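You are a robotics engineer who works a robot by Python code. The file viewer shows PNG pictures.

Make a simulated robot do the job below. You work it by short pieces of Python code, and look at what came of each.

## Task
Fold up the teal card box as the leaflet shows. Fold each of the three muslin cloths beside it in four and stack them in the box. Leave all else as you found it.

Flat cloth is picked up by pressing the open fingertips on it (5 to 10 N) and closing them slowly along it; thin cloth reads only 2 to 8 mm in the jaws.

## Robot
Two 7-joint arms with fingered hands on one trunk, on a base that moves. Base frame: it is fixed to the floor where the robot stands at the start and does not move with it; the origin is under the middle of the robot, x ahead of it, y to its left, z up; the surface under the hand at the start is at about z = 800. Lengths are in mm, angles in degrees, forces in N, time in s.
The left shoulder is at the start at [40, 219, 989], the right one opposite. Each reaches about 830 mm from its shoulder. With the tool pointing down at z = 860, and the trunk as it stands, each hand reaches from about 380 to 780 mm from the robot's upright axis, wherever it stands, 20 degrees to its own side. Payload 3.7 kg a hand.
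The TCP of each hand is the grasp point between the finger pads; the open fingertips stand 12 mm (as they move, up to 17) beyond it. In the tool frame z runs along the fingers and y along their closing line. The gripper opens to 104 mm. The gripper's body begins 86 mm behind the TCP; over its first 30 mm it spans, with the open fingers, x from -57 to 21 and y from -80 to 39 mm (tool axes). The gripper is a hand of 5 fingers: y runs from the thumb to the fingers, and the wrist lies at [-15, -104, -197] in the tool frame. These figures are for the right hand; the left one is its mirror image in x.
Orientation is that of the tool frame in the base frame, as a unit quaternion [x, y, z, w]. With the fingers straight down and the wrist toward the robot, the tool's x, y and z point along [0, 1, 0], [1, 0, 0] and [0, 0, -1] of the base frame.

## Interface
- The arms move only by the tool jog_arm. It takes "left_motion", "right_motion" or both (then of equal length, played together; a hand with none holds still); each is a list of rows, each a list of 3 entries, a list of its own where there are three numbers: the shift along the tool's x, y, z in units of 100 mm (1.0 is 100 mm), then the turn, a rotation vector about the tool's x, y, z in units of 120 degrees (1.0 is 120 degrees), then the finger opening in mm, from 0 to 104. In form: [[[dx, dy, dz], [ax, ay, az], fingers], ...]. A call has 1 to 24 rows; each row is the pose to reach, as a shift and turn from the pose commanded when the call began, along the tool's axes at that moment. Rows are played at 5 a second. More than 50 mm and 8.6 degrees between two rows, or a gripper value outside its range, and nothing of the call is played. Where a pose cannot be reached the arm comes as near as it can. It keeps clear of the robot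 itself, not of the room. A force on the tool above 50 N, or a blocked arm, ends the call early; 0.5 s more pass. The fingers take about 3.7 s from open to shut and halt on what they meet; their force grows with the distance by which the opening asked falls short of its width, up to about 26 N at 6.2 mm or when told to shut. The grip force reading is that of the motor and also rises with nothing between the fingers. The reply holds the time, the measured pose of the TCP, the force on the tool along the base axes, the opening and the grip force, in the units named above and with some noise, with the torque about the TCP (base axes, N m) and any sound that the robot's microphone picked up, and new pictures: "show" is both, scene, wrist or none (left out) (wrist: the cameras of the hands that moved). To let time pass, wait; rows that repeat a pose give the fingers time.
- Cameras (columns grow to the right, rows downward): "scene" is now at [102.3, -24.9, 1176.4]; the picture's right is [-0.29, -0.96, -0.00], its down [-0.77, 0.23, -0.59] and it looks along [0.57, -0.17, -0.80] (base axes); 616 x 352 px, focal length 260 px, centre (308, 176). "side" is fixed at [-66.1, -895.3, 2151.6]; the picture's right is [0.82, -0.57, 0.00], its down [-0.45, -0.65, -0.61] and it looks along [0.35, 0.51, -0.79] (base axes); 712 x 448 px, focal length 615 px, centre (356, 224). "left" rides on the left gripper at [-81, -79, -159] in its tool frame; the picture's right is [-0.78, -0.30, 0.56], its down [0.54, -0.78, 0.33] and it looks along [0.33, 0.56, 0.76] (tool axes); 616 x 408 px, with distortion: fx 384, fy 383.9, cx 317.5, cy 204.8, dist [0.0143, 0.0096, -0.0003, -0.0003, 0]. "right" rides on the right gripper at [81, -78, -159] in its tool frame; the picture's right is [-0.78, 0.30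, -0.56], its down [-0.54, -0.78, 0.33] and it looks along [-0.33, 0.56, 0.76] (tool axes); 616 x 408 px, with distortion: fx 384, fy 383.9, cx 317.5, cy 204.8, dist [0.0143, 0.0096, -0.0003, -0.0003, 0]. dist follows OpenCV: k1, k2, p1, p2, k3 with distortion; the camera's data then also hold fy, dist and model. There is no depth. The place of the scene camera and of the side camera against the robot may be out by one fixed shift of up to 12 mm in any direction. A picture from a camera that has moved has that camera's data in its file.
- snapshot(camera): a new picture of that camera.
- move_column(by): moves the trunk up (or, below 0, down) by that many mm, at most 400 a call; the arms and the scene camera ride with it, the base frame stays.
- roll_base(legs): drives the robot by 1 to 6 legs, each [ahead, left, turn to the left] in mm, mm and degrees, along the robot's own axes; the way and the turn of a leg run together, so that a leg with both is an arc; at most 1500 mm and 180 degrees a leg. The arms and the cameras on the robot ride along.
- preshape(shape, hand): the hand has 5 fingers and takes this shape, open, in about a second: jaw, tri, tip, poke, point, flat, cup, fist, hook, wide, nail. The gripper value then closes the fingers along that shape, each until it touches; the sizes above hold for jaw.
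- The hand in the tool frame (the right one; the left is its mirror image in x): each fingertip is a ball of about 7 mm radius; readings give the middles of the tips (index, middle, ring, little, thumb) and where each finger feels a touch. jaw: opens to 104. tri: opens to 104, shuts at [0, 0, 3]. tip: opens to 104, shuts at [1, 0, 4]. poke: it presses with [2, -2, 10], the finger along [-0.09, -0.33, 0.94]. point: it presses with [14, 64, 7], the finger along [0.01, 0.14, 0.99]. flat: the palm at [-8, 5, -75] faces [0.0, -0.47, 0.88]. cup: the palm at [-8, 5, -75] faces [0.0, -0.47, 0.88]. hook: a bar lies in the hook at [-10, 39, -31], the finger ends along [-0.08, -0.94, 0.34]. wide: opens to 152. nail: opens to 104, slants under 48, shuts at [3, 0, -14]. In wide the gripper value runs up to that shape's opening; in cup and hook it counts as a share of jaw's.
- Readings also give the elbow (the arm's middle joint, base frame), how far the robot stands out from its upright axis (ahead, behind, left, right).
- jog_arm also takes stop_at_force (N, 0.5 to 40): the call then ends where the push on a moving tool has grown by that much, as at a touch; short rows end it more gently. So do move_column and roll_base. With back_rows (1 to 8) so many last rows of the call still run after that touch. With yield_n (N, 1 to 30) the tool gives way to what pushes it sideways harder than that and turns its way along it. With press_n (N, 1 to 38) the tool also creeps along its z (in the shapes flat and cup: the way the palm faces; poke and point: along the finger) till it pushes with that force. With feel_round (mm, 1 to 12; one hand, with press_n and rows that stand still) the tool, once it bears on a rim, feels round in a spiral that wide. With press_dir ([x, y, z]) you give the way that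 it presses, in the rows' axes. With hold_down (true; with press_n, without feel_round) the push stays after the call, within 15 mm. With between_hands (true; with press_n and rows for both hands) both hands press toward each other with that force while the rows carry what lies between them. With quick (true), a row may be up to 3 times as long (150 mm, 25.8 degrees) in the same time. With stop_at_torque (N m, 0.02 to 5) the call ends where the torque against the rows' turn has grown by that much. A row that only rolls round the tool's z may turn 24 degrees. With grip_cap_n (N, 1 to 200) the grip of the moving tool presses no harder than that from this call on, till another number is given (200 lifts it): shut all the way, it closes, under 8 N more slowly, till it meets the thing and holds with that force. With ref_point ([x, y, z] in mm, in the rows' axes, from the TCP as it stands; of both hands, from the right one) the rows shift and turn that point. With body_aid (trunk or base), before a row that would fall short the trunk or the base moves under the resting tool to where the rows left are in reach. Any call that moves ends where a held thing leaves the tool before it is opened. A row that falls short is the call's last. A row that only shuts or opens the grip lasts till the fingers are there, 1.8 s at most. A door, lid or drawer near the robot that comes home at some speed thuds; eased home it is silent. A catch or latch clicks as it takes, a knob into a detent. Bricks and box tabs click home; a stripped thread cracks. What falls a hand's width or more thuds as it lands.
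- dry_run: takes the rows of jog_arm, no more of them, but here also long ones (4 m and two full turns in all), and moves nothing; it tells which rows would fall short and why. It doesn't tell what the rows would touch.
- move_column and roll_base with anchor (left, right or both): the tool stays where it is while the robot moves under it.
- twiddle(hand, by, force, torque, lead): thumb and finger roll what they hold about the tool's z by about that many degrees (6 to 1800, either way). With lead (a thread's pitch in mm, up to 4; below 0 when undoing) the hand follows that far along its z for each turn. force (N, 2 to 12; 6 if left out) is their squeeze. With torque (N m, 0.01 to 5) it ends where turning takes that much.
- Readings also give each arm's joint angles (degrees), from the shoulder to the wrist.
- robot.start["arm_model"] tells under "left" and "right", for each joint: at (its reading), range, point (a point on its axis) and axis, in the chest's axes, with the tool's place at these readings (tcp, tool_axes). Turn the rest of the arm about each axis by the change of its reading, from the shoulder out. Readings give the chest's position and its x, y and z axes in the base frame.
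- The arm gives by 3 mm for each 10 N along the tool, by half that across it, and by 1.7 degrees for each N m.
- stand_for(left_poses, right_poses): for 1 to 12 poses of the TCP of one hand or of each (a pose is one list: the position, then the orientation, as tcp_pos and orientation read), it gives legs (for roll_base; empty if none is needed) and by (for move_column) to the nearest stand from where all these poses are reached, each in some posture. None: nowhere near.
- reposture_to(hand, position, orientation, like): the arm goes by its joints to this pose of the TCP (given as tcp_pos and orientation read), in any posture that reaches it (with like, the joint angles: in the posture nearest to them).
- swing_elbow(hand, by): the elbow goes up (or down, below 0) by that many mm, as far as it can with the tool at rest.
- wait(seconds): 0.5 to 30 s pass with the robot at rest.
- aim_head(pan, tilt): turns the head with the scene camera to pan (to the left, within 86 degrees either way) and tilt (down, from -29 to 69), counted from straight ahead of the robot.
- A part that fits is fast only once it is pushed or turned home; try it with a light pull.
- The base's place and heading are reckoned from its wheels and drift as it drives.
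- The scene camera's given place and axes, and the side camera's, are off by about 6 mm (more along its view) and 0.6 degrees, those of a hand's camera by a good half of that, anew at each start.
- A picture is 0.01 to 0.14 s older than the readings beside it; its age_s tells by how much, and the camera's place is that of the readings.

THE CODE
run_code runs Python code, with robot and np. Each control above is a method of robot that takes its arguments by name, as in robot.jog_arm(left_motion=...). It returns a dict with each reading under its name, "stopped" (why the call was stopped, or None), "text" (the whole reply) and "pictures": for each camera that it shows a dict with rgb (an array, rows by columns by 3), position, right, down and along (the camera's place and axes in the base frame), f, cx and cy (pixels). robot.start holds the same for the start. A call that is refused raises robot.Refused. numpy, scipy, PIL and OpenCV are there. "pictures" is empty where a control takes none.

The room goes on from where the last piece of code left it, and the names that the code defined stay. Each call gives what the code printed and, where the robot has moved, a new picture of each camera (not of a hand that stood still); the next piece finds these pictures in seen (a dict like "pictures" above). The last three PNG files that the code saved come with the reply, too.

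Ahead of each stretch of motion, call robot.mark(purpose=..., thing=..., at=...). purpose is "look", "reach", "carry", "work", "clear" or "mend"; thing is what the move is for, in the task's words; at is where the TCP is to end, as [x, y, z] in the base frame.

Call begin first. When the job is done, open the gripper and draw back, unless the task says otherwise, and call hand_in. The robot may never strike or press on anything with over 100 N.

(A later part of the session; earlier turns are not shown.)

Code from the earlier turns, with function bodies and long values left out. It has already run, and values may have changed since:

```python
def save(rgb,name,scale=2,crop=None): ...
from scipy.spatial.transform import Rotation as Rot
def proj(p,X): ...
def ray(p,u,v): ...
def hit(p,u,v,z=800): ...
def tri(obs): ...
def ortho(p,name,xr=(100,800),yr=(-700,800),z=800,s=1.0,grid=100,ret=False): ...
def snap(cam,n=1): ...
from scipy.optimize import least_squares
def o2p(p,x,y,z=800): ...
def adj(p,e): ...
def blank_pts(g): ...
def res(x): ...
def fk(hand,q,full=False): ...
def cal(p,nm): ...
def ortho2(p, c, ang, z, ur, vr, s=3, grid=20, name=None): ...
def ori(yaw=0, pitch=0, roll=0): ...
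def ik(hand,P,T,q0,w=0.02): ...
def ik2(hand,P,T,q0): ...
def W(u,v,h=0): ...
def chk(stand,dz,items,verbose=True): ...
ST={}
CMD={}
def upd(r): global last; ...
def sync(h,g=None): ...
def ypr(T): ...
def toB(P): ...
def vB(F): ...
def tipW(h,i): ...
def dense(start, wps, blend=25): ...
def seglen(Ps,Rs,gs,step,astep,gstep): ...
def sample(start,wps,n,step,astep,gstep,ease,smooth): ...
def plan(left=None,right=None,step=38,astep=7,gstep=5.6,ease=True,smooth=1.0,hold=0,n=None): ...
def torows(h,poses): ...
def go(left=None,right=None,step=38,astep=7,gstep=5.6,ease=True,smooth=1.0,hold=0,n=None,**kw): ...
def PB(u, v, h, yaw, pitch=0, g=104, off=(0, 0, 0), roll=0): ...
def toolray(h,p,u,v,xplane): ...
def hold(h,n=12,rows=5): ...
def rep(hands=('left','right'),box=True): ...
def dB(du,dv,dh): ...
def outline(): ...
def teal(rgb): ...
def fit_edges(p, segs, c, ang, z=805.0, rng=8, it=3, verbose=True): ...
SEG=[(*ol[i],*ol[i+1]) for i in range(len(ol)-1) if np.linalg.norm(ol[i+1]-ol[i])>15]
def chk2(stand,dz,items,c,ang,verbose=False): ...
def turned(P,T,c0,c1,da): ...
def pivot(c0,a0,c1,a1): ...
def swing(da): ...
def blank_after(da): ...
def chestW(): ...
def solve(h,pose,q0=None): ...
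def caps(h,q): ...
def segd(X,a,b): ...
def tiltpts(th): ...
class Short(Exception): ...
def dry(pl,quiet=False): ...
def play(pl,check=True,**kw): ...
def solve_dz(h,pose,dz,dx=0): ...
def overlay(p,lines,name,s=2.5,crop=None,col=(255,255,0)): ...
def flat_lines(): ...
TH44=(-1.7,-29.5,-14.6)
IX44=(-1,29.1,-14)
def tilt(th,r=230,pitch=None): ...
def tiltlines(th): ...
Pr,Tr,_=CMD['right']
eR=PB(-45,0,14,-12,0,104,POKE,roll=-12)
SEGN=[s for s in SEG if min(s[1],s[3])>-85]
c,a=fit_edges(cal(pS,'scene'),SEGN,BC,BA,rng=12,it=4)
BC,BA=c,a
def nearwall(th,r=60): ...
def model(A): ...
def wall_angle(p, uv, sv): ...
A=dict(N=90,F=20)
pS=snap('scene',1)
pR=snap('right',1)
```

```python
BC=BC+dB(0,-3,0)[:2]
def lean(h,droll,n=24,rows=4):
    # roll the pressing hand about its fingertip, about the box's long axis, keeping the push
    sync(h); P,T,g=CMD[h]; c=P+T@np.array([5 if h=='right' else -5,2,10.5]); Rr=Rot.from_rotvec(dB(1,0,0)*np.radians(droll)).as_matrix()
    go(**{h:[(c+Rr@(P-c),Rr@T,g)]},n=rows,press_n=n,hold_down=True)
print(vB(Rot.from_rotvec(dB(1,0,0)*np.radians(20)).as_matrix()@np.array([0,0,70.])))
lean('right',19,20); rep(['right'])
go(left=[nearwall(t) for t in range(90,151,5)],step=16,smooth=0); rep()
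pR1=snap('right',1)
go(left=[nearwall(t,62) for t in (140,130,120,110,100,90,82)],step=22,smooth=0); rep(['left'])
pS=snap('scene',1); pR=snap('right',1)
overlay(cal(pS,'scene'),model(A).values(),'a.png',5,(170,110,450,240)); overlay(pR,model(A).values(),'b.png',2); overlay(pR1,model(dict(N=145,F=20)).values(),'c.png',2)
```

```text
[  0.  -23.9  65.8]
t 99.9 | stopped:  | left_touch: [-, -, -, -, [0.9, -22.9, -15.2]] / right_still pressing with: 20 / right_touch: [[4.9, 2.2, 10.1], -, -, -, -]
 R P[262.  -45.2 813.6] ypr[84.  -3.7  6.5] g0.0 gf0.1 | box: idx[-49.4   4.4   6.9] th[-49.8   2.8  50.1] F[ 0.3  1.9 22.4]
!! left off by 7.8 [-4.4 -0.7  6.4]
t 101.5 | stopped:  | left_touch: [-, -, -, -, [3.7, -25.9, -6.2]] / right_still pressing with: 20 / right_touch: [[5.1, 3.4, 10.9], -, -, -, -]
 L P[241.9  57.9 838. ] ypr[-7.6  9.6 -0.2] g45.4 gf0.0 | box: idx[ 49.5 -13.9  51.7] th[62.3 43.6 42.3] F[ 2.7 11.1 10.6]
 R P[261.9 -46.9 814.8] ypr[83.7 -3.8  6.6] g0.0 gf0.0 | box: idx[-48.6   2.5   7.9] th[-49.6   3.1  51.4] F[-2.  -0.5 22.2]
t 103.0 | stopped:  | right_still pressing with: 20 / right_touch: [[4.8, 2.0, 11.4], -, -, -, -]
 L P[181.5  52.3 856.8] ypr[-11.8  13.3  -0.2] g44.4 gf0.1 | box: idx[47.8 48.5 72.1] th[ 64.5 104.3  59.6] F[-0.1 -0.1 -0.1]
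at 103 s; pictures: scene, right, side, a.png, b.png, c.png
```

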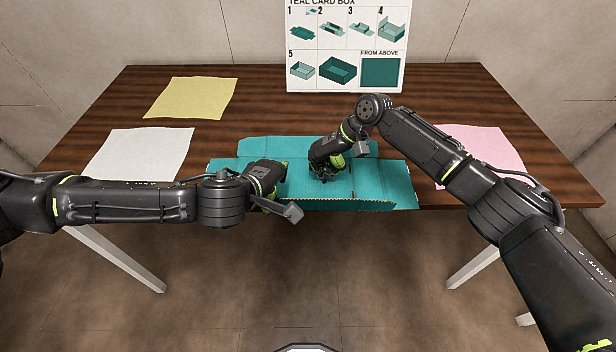

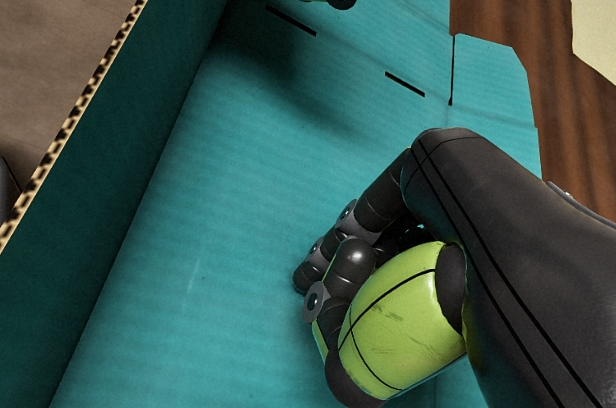

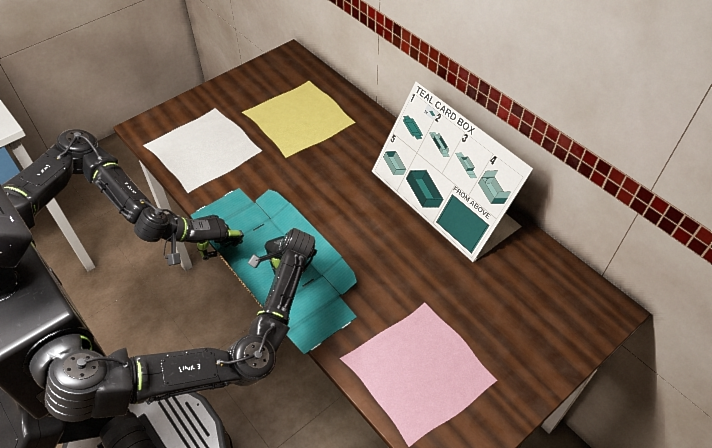

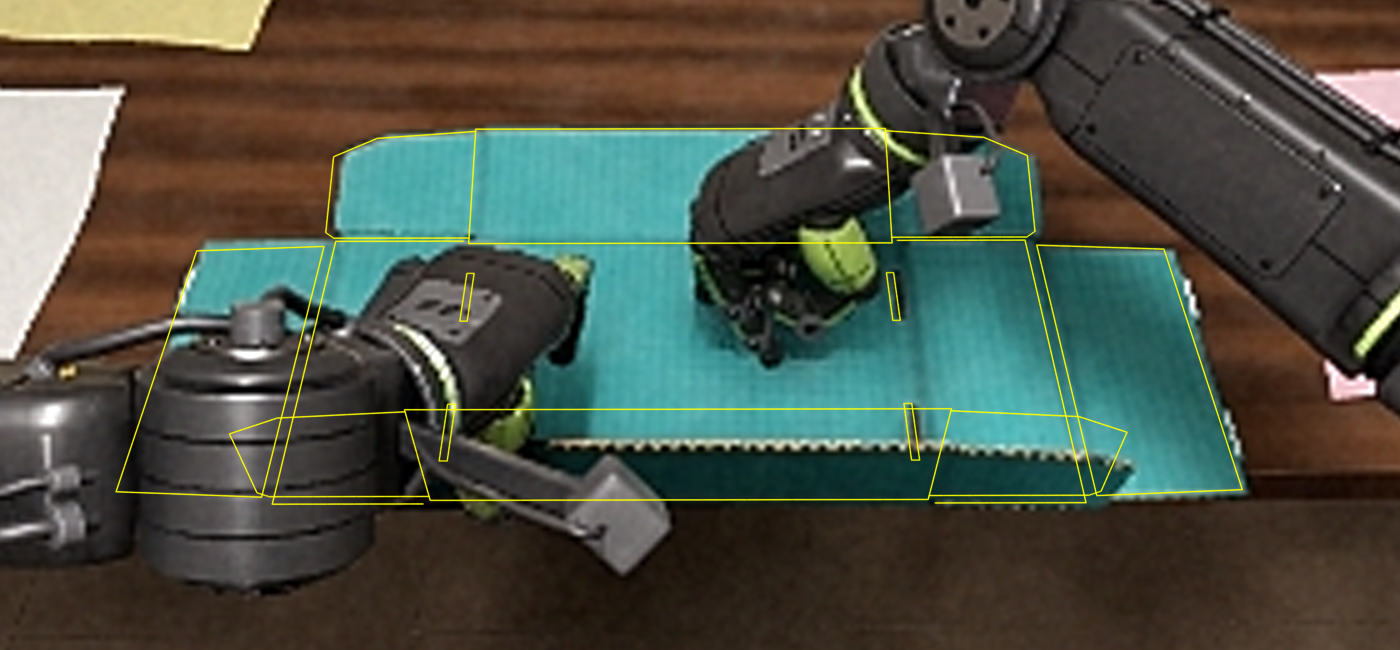

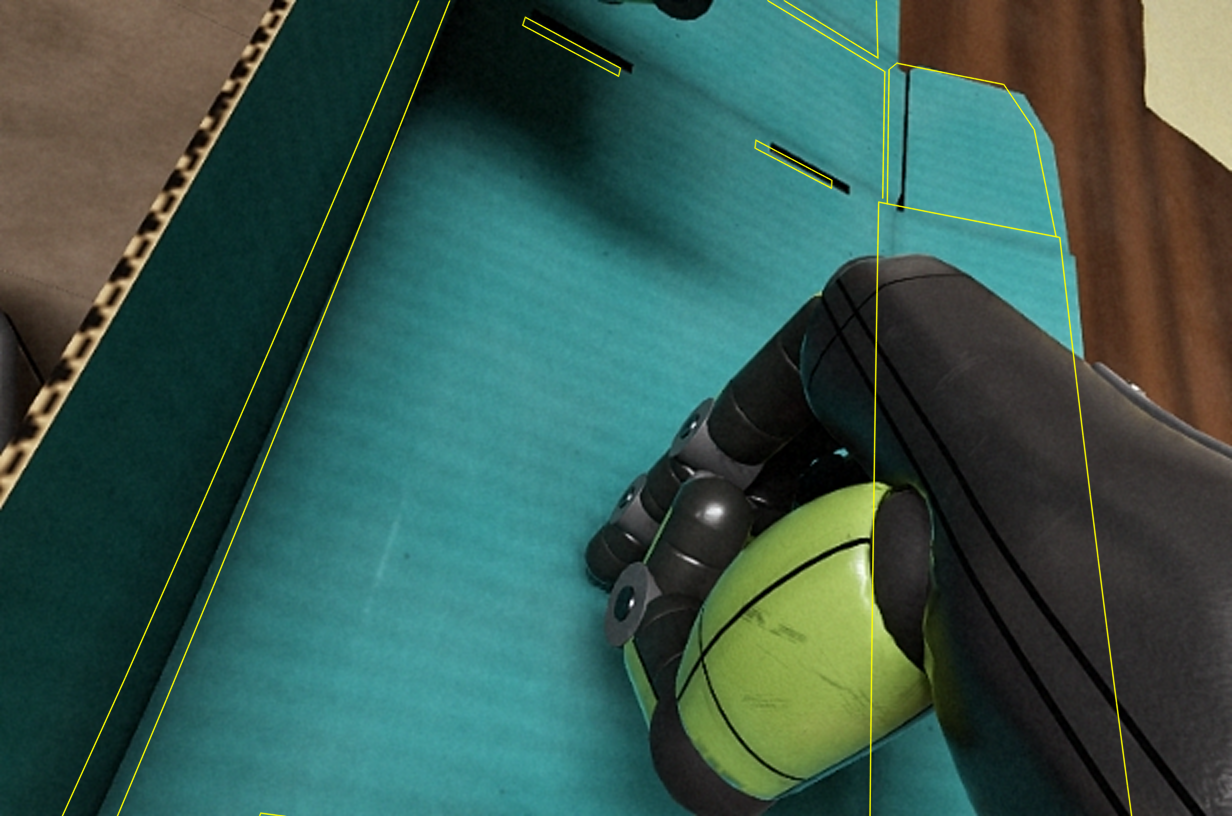

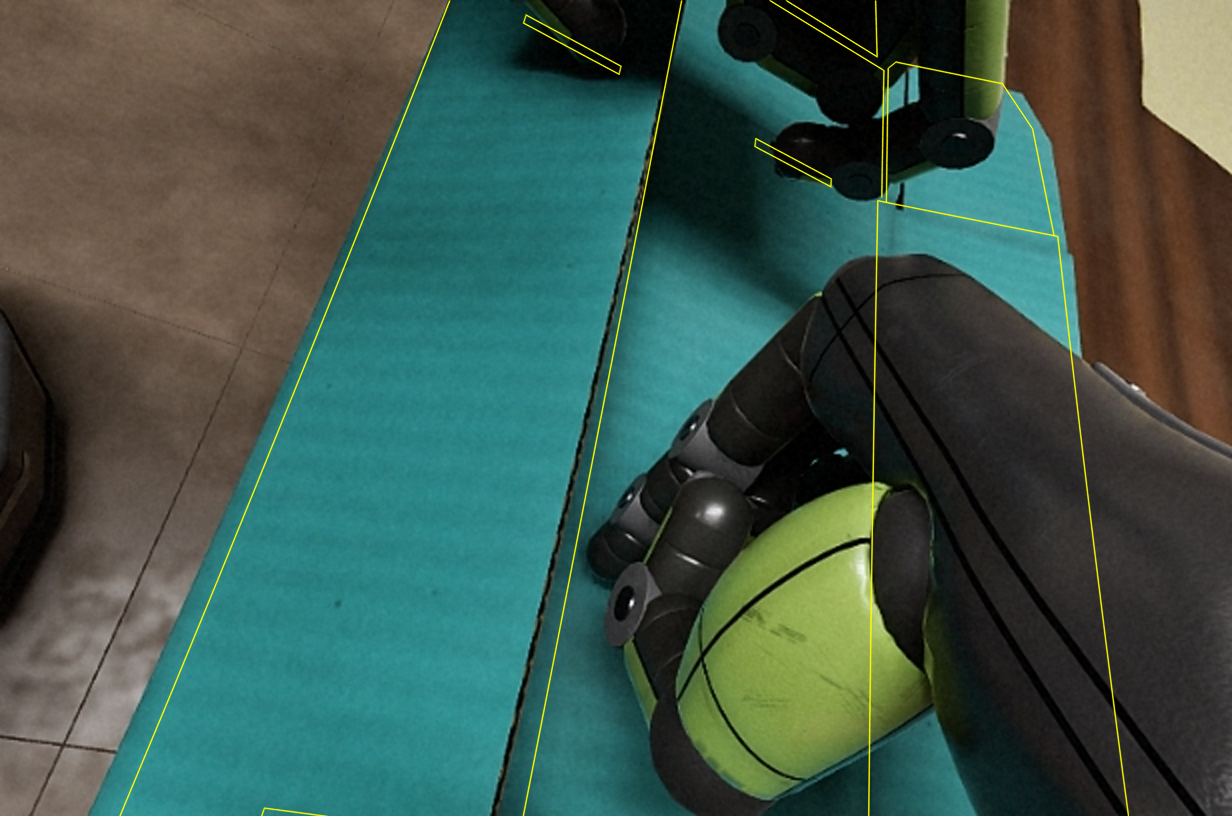

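```python
def lined(p,a,b,uv):
    A_,B_=proj(p,a),proj(p,b); d=B_-A_; return (d[0]*(uv[1]-A_[1])-d[1]*(uv[0]-A_[0]))/np.linalg.norm(d)
def r_(x):
    q=adj(pR,np.r_[x[:6]]); th=np.radians(x[6]); r=[]
    for (u,v),px in(((117,28),(632,68)),((117,-28),(771,147)),((117,-63),(849,190)),((120.5,-88),(901,210)),((197,-88.5),(908,72))): r+=list(proj(q,W(u,v))-np.array(px)/2)
    for px in((452,0),(105,815)): r.append(lined(q,W(-50,86),W(50,86),np.array(px)/2))
    for px in((293,0),(0,512)): r.append(lined(q,W(-70,86+73.5*np.cos(th),73.5*np.sin(th)),W(0,86+73.5*np.cos(th),73.5*np.sin(th)),np.array(px)/2))
    return np.r_[r,x[:3]/6,x[3:6]/1]
f=least_squares(r_,np.r_[np.zeros(6),80]); print(f.x,np.abs(f.fun).max())
SEGE=[s for s in SEG if min(abs(s[0]),abs(s[2]))>196 and max(abs(s[1]),abs(s[3]))<85]
c,a=fit_edges(cal(pS,'scene'),SEGE,BC,BA,rng=8,it=3)
c2,a2=fit_edges(cal(snap('side',1),'side'),SEGE,BC,BA,rng=8,it=3)
print(wall_angle(cal(pS,'scene'),(170+750/5,110+441/5),1))
```

```text
[-0.8 -5.2  9.9 -0.3 -0.3 -1.1 77.6] 1.6427171063794122
fit [259.7   0.3] 94.52 n 41 res 0.28
fit [261.4  -1.8] 94.41 n 74 res 0.56
77.25
at 103 s; pictures: none, as the robot has not moved
```

```python
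BC,BA=c,a
def pdir(h): return [float(x) for x in CMD[h][1].T@np.array([0,0,-1.])]
def hold(h,n=12,rows=5):
    r=upd(robot.jog_arm(**{h+'_motion':[[[0,0,0],[0,0,0],float(CMD[h][2])]]*rows},press_n=n,press_dir=pdir(h),hold_down=True)); sync(h); return r
def lean(h,droll,n=24,rows=4):
    sync(h); P,T,g=CMD[h]; c=P+T@np.array([5 if h=='right' else -5,2,10.5]); Rr=Rot.from_rotvec(dB(1,0,0)*np.radians(droll)).as_matrix()
    go(**{h:[(c+Rr@(P-c),Rr@T,g)]},n=rows,ease=False,press_n=n,press_dir=pdir(h),hold_down=True)
def farwall(th,r=61,u=80):
    t=np.radians(th); return PB(u,-86-r*np.cos(t)-8.5*np.sin(t),-1.5+r*np.sin(t)-8.5*np.cos(t),-105,-10,44,IX44)
robot.mark(purpose="reach", thing="teal card box", at=list(farwall(20)[0].round()))
lean('right',-28,18,5); rep(['right'])
wp=[PB(66,114,68,-105,12,44,TH44),PB(68,112,98,-105,8,44,TH44),PB(75,60,100,-105,0,44,TH44),PB(80,-172,50,-105,-10,44,IX44),PB(80,-174,18,-105,-10,44,IX44)]
pl_=plan(left=wp,smooth=0.4); dry(pl_)
dry(plan(left=wp+[farwall(t) for t in range(20,136,5)]))
```

```text
t 104.5 | stopped:  | left_touch: [-, -, -, -, [0.7, -23.3, -14.6]] / right_still pressing with: 18 / right_touch: [[4.0, 1.8, 11.0], -, -, -, -]
 R P[256.7 -47.3 816.9] ypr[ 83.5   1.8 -21.1] g0.0 gf0.0 | box: idx[-47.    6.6   7.7] th[-47.   28.3  47.6] F[-0.5  0.2 19.2]
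dry: every row is in reach
dry: every row is in reach
at 104 s; pictures: scene, right, side
```

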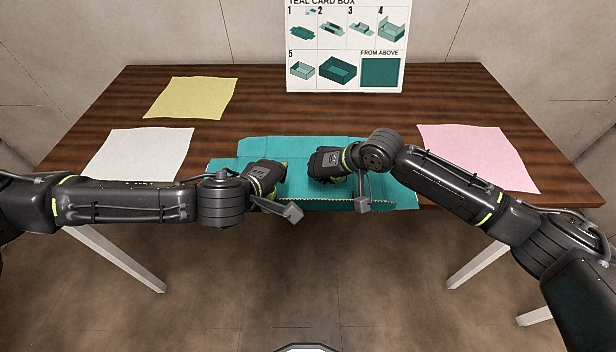

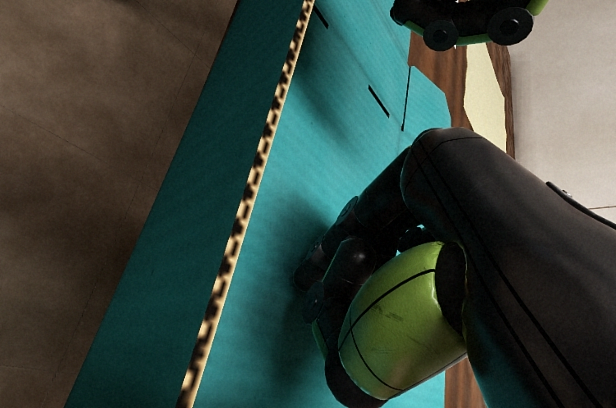

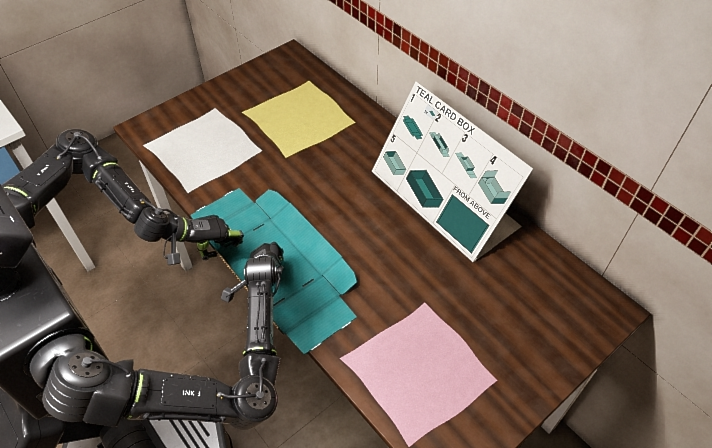

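```python
play(pl_); rep()
pL=snap('left',1); A=dict(N=78,F=20); overlay(pL,model(A).values(),'a.png',2)
pS=snap('scene',1); overlay(cal(pS,'scene'),model(A).values(),'b.png',5,(170,100,450,240))
```

```text
t 106.8 | stopped:  | right_still pressing with: 18 / right_touch: [[5.1, 0.1, 8.7], -, -, -, -]
 L P[396.2 100.1 814.4] ypr[-10.4  -9.9  -0.2] g44.4 gf0.0 | box: idx[  79.9 -173.7   18.2] th[  94.5 -117.2   29.6] F[ 0.5 -0.3 -0.1]
 R P[258.  -45.3 815.7] ypr[ 83.5   1.9 -21.1] g0.0 gf0.1 | box: idx[-49.3   8.    8. ] th[-46.6  26.7  46.4] F[ 3.  -0.1 20.2]
at 107 s; pictures: scene, left, side, a.png, b.png
```

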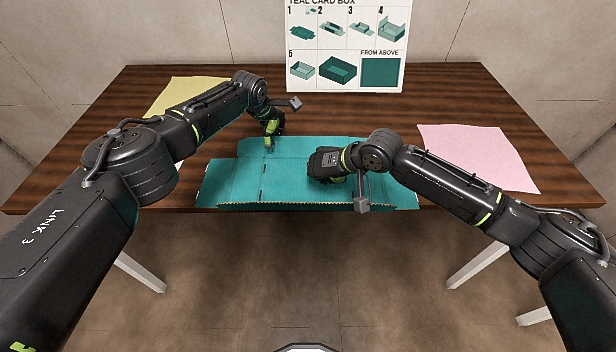

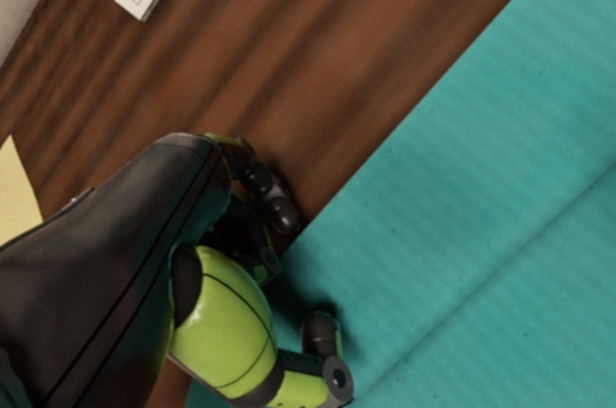

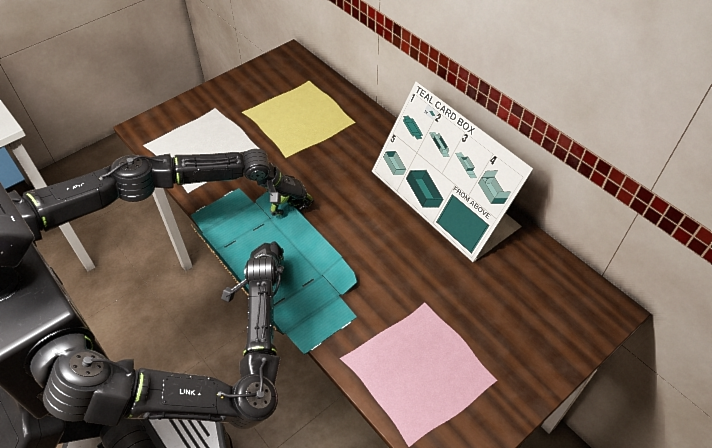

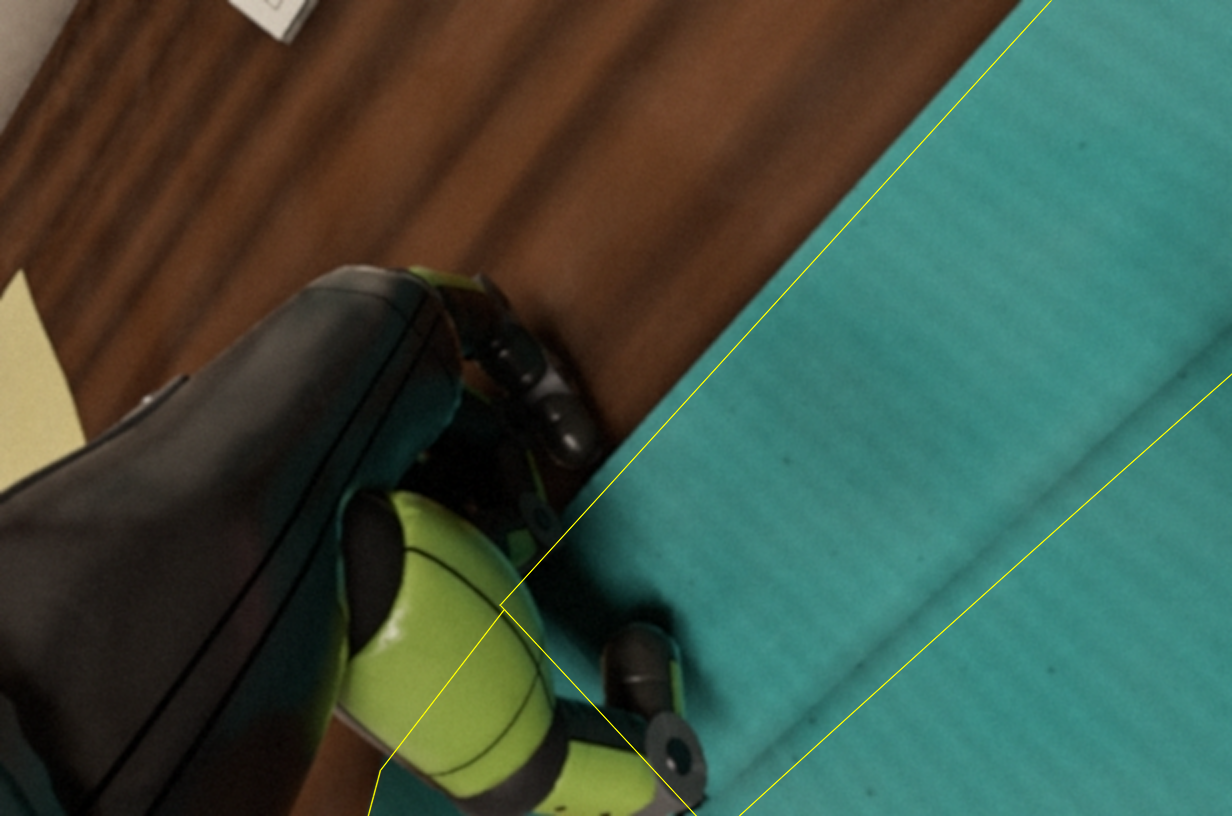

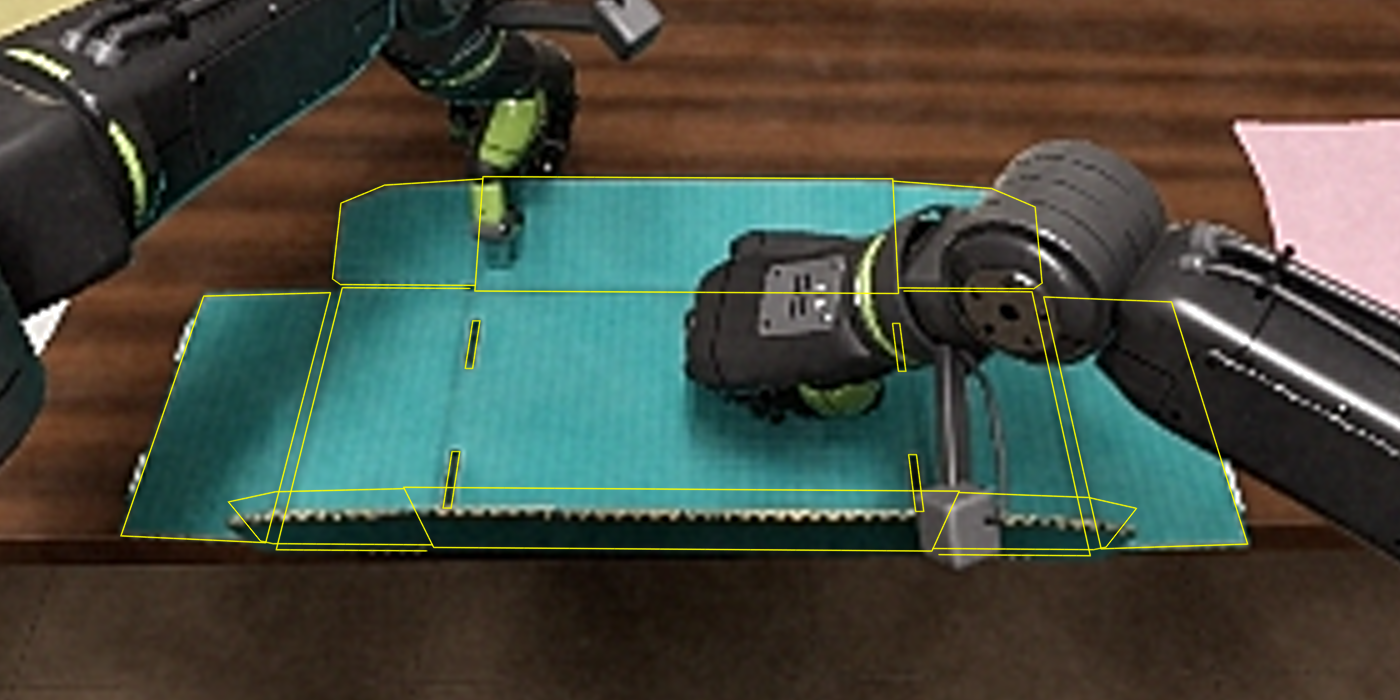

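```python
print(wall_angle(cal(pS,'scene'),(170+700/5,100+511/5),1))
def farwall(th,r=61,u=80,dv=-3):
    t=np.radians(th); return PB(u,dv-86-r*np.cos(t)-8.5*np.sin(t),-1.5+r*np.sin(t)-8.5*np.cos(t),-105,-10,44,IX44)
robot.mark(purpose="work", thing="teal card box", at=list(farwall(133)[0].round()))
go(left=[PB(80,-168,10,-105,-10,44,IX44),PB(80,-153,10,-105,-10,44,IX44)]+[farwall(t) for t in range(25,61,5)],step=11,smooth=0.2); rep()
go(left=[farwall(t) for t in range(65,131,5)],step=14,smooth=0); rep()
```

```text
70.25
t 108.9 | stopped:  | left_touch: [[-1.9, 27.4, -14.4], [10.9, 24.9, -23.3], -, -, -] / right_still pressing with: 18 / right_touch: [[4.7, 1.6, 9.3], -, -, -, -]
 L P[350.6  98.1 843.4] ypr[-10.2 -10.1   0.2] g46.6 gf0.2 | box: idx[  81.5 -130.    45.4] th[ 95.9 -71.6  58.7] F[ 0.8 -6.6 -0.4]
 R P[255.7 -47.6 816.1] ypr[ 83.5   1.5 -20.8] g0.0 gf0.0 | box: idx[-49.7  10.7   8. ] th[-48.6  28.9  46.9] F[-0.6  4.4 19.7]
t 110.8 | stopped:  | left_touch: [[-4.6, 22.3, -8.2], -, -, -, -] / right_still pressing with: 18 / right_touch: [[5.4, 2.9, 9.8], -, -, -, -]
 L P[279.6  90.9 849. ] ypr[-10.5  -9.9  -0.1] g42.7 gf0.1 | box: idx[ 79.1 -54.8  54.3] th[94.5 -0.2 64.2] F[ 0.6 -2.4  2.4]
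 R P[254.9 -49.6 816.6] ypr[ 83.4   1.5 -20.9] g0.0 gf0.2 | box: idx[-49.1   9.    8.8] th[-49.4  29.5  48.2] F[-3.7  4.3 18.7]
at 111 s; pictures: scene, right, left, side
```

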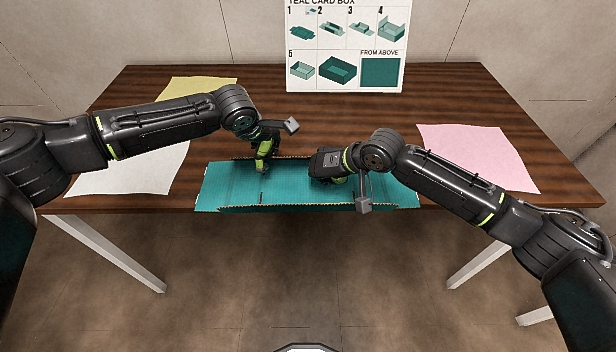

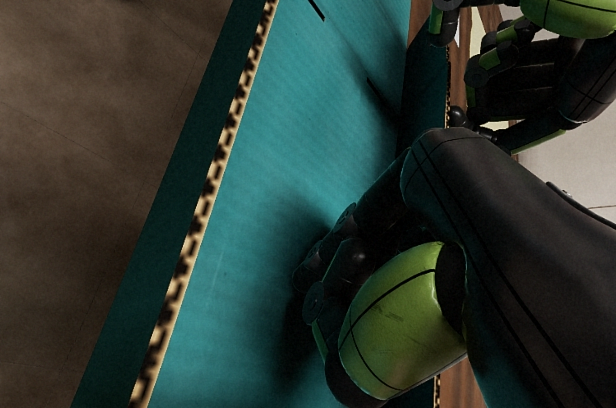

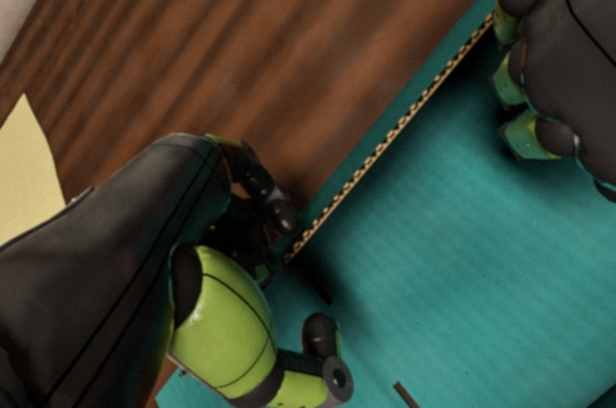

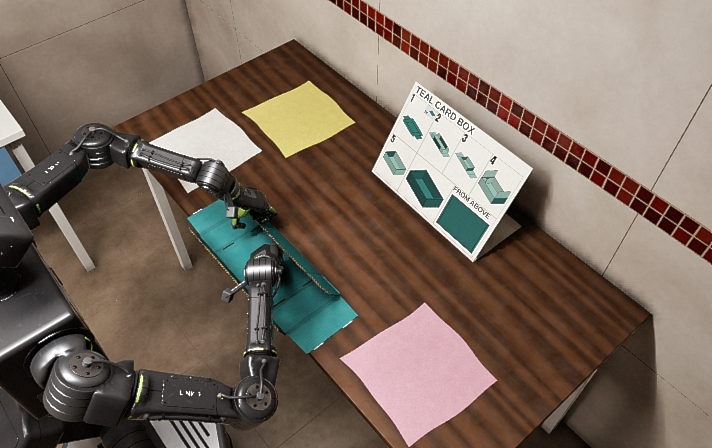

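```python
go(left=[farwall(t) for t in(135,140)],step=8,smooth=0); rep(['left'])
if np.linalg.norm(ST['left']['F'])<5.5: go(left=[farwall(t) for t in(145,)],step=8,smooth=0); rep(['left'])
pS1=snap('scene',1)
upd(robot.wait(seconds=3)); rep(['left'])
go(left=[farwall(t,62) for t in(130,115,100,85,70,62)],step=22,smooth=0); rep()
pS=snap('scene',1); c,a=fit_edges(cal(pS,'scene'),SEGE,BC,BA,rng=8,it=3); BC,BA=c,a
overlay(cal(pS,'scene'),model(dict(N=70,F=75)).values(),'a.png',5,(170,100,450,240)); overlay(cal(pS1,'scene'),model(dict(N=70,F=135)).values(),'b.png',5,(170,100,450,240))
```

```text
t 111.6 | stopped:  | left_touch: [[-5.5, 25.6, -5.9], -, -, -, -] / right_still pressing with: 18 / right_touch: [[5.7, 4.5, 11.0], -, -, -, -]
 L P[271.1  89.9 844. ] ypr[-10.5  -9.8  -0.1] g43.9 gf0.0 | box: idx[ 80.1 -48.6  48.4] th[94.2  8.4 59.1] F[ 1.  -1.9  5.6]
t 114.6 | stopped:  | left_mean force: [2.03, 0.88, 4.91] / left_touch: [[-4.9, 27.0, -6.5], -, -, -, -] / right_mean force: [-4.14, -5.04, 18.53] / right_still pressing with: 18 / right_touch: [[5.6, 4.2, 11.0], -, -, -, -]
 L P[271.1  89.8 843.6] ypr[-10.5  -9.8  -0.1] g44.7 gf0.0 | box: idx[ 79.4 -49.2  46.8] th[94.1  8.4 58.7] F[ 0.5 -2.4  4.3]
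t 116.1 | stopped:  | left_touch: [-, [10.2, 12.3, -24.5], -, -, -] / right_still pressing with: 18 / right_touch: [[4.6, 3.7, 10.2], -, -, -, -]
 L P[349.1  96.8 848.2] ypr[-10.5 -10.   -0. ] g43.2 gf0.1 | box: idx[  80.3 -126.    52. ] th[ 94.9 -70.   63.5] F[ 1.6 -1.7  4.6]
 R P[254.3 -50.5 816.8] ypr[ 83.4   1.5 -20.9] g0.0 gf0.1 | box: idx[-49.9   9.7   9. ] th[-50.2  30.2  48.4] F[-5.   4.6 18.6]
fit [256.6  -1.9] 96.32 n 56 res 0.32
at 116 s; pictures: scene, left, side, a.png, b.png
```

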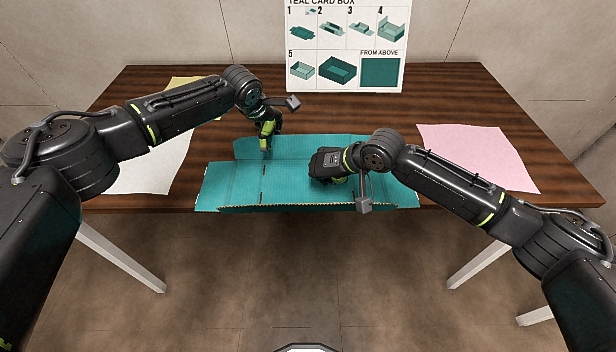

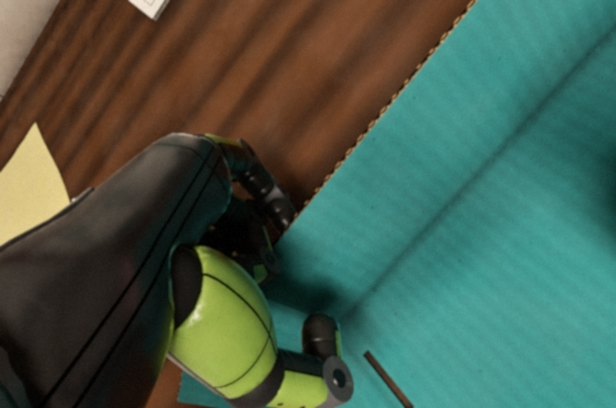

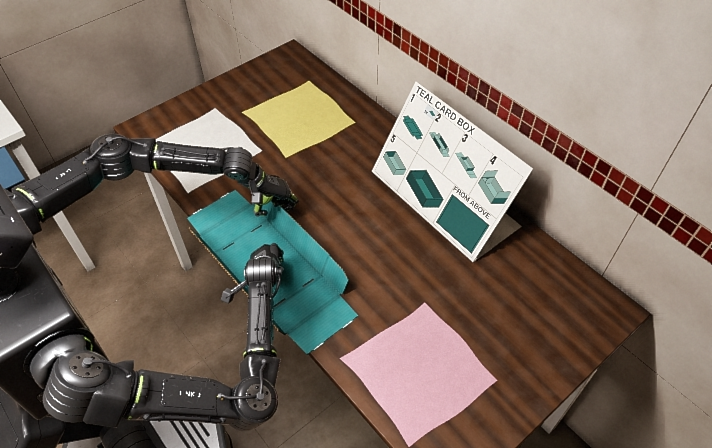

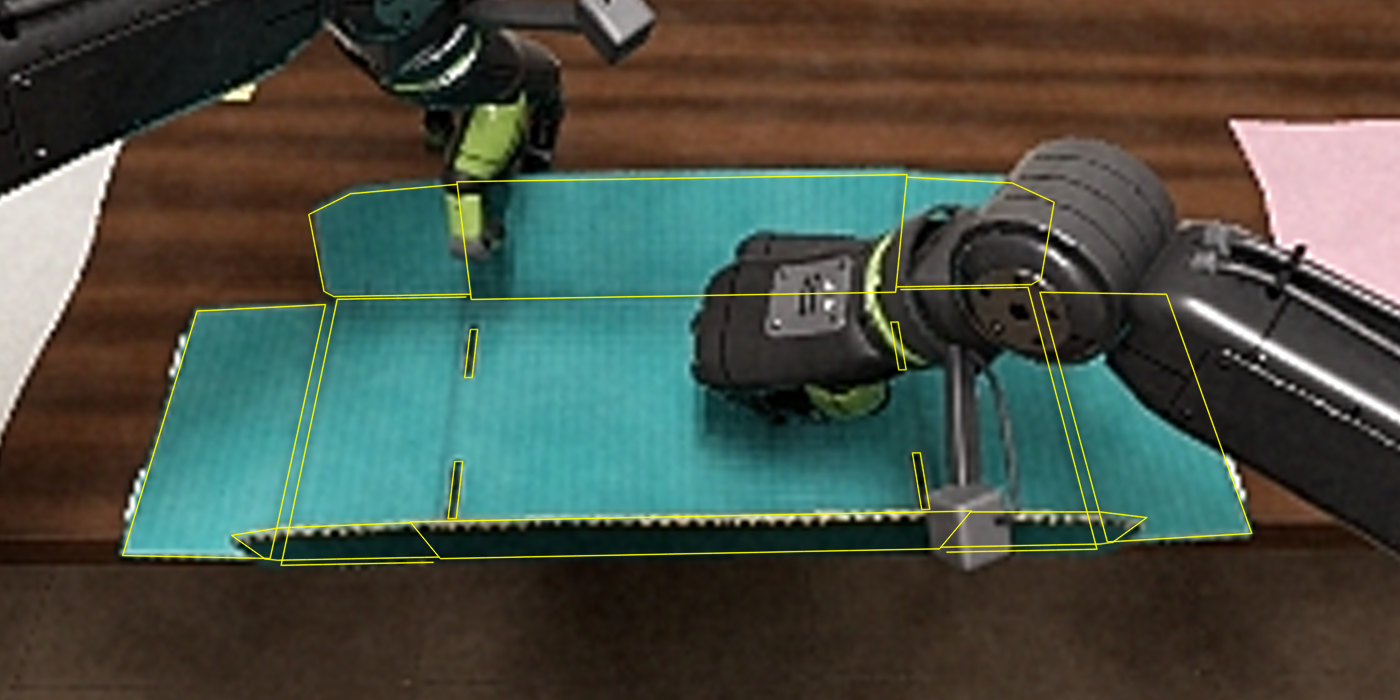

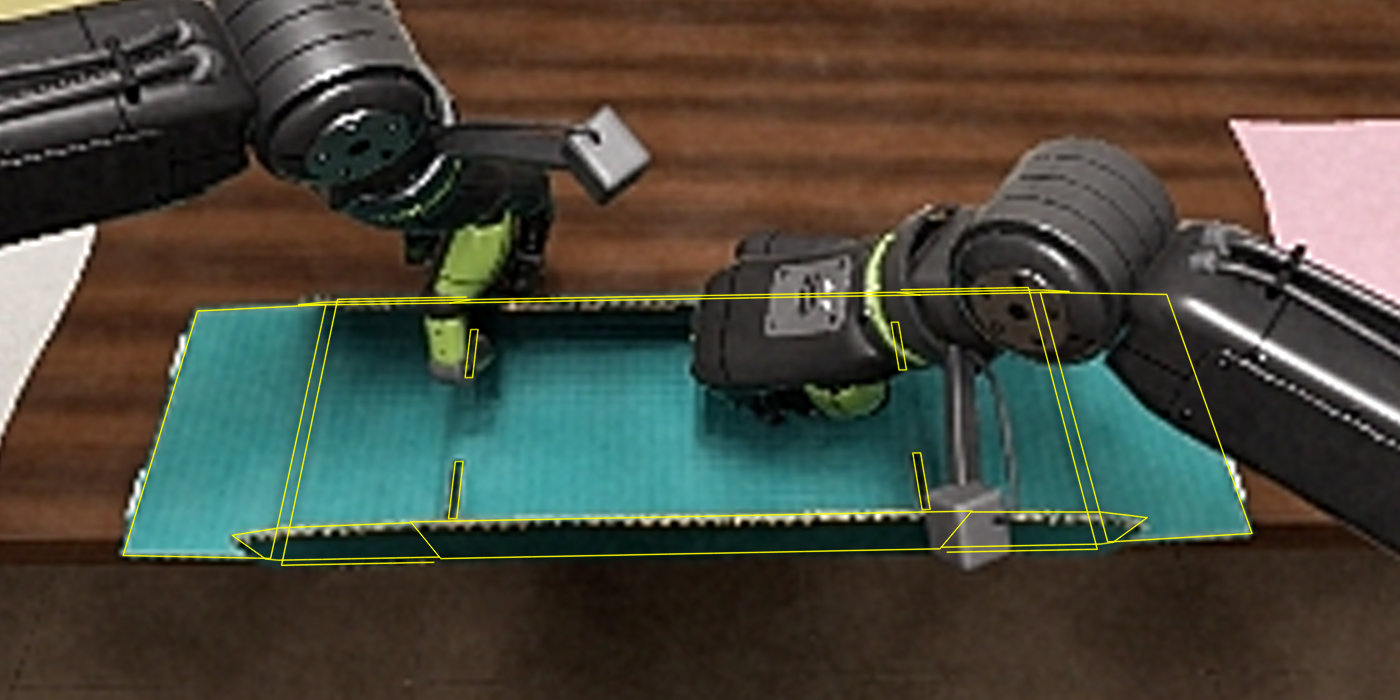

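```python
PT_L=(-14,63,0); PT_R=(14,63,0)
robot.mark(purpose="reach", thing="teal card box", at=list(W(190,-110,110).round()))
P,T,g=CMD['left']
e=PB(185,-135,112,-140,-8,44,PT_L)
go(left=[(P+dB(0,0,8),T,44),(P+dB(5,-14,20),T,44),(P+dB(20,-10,50),T,44),e],step=28,smooth=0.3); rep()
upd(robot.preshape(shape='point',hand='left')); sync('left',104); print(ST['left']['tips'])
pS=snap('scene',1); pL=snap('left',1); pR=snap('right',1); c,a=fit_edges(cal(pS,'scene'),SEGE,BC,BA,rng=8,it=3); BC,BA=c,a
A=dict(N=68,F=75)
overlay(cal(pS,'scene'),model(A).values(),'a.png',5,(170,100,450,240)); overlay(pL,model(A).values(),'b.png',2); overlay(pR,model(A).values(),'c.png',2)
```

```text
t 118.9 | stopped:  | right_still pressing with: 18 / right_touch: [[5.2, 3.9, 9.8], -, -, -, -]
 L P[335.4 249.3 924. ] ypr[-43.5  -8.1  -0.3] g43.2 gf0.0 | box: idx[ 217.3 -124.8  128.8] th[261.5 -86.9 138.3] F[0.4 0.3 0.1]
 R P[254.9 -49.7 816.7] ypr[ 83.4   1.3 -20.8] g0.0 gf0.1 | box: idx[-47.1   7.3   8.9] th[-46.6  27.6  48.3] F[-4.   4.4 18.3]
[[-13.7  66.   -2.6]
 [  9.9  -8.8 -52.9]
 [ 23.8 -11.1 -56.8]
 [ 37.1  -9.9 -61.4]
 [-18.4  33.1 -27. ]]
fit [256.6  -1.7] 96.37 n 52 res 0.28
at 121 s; pictures: scene, left, side, a.png, b.png, c.png
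```

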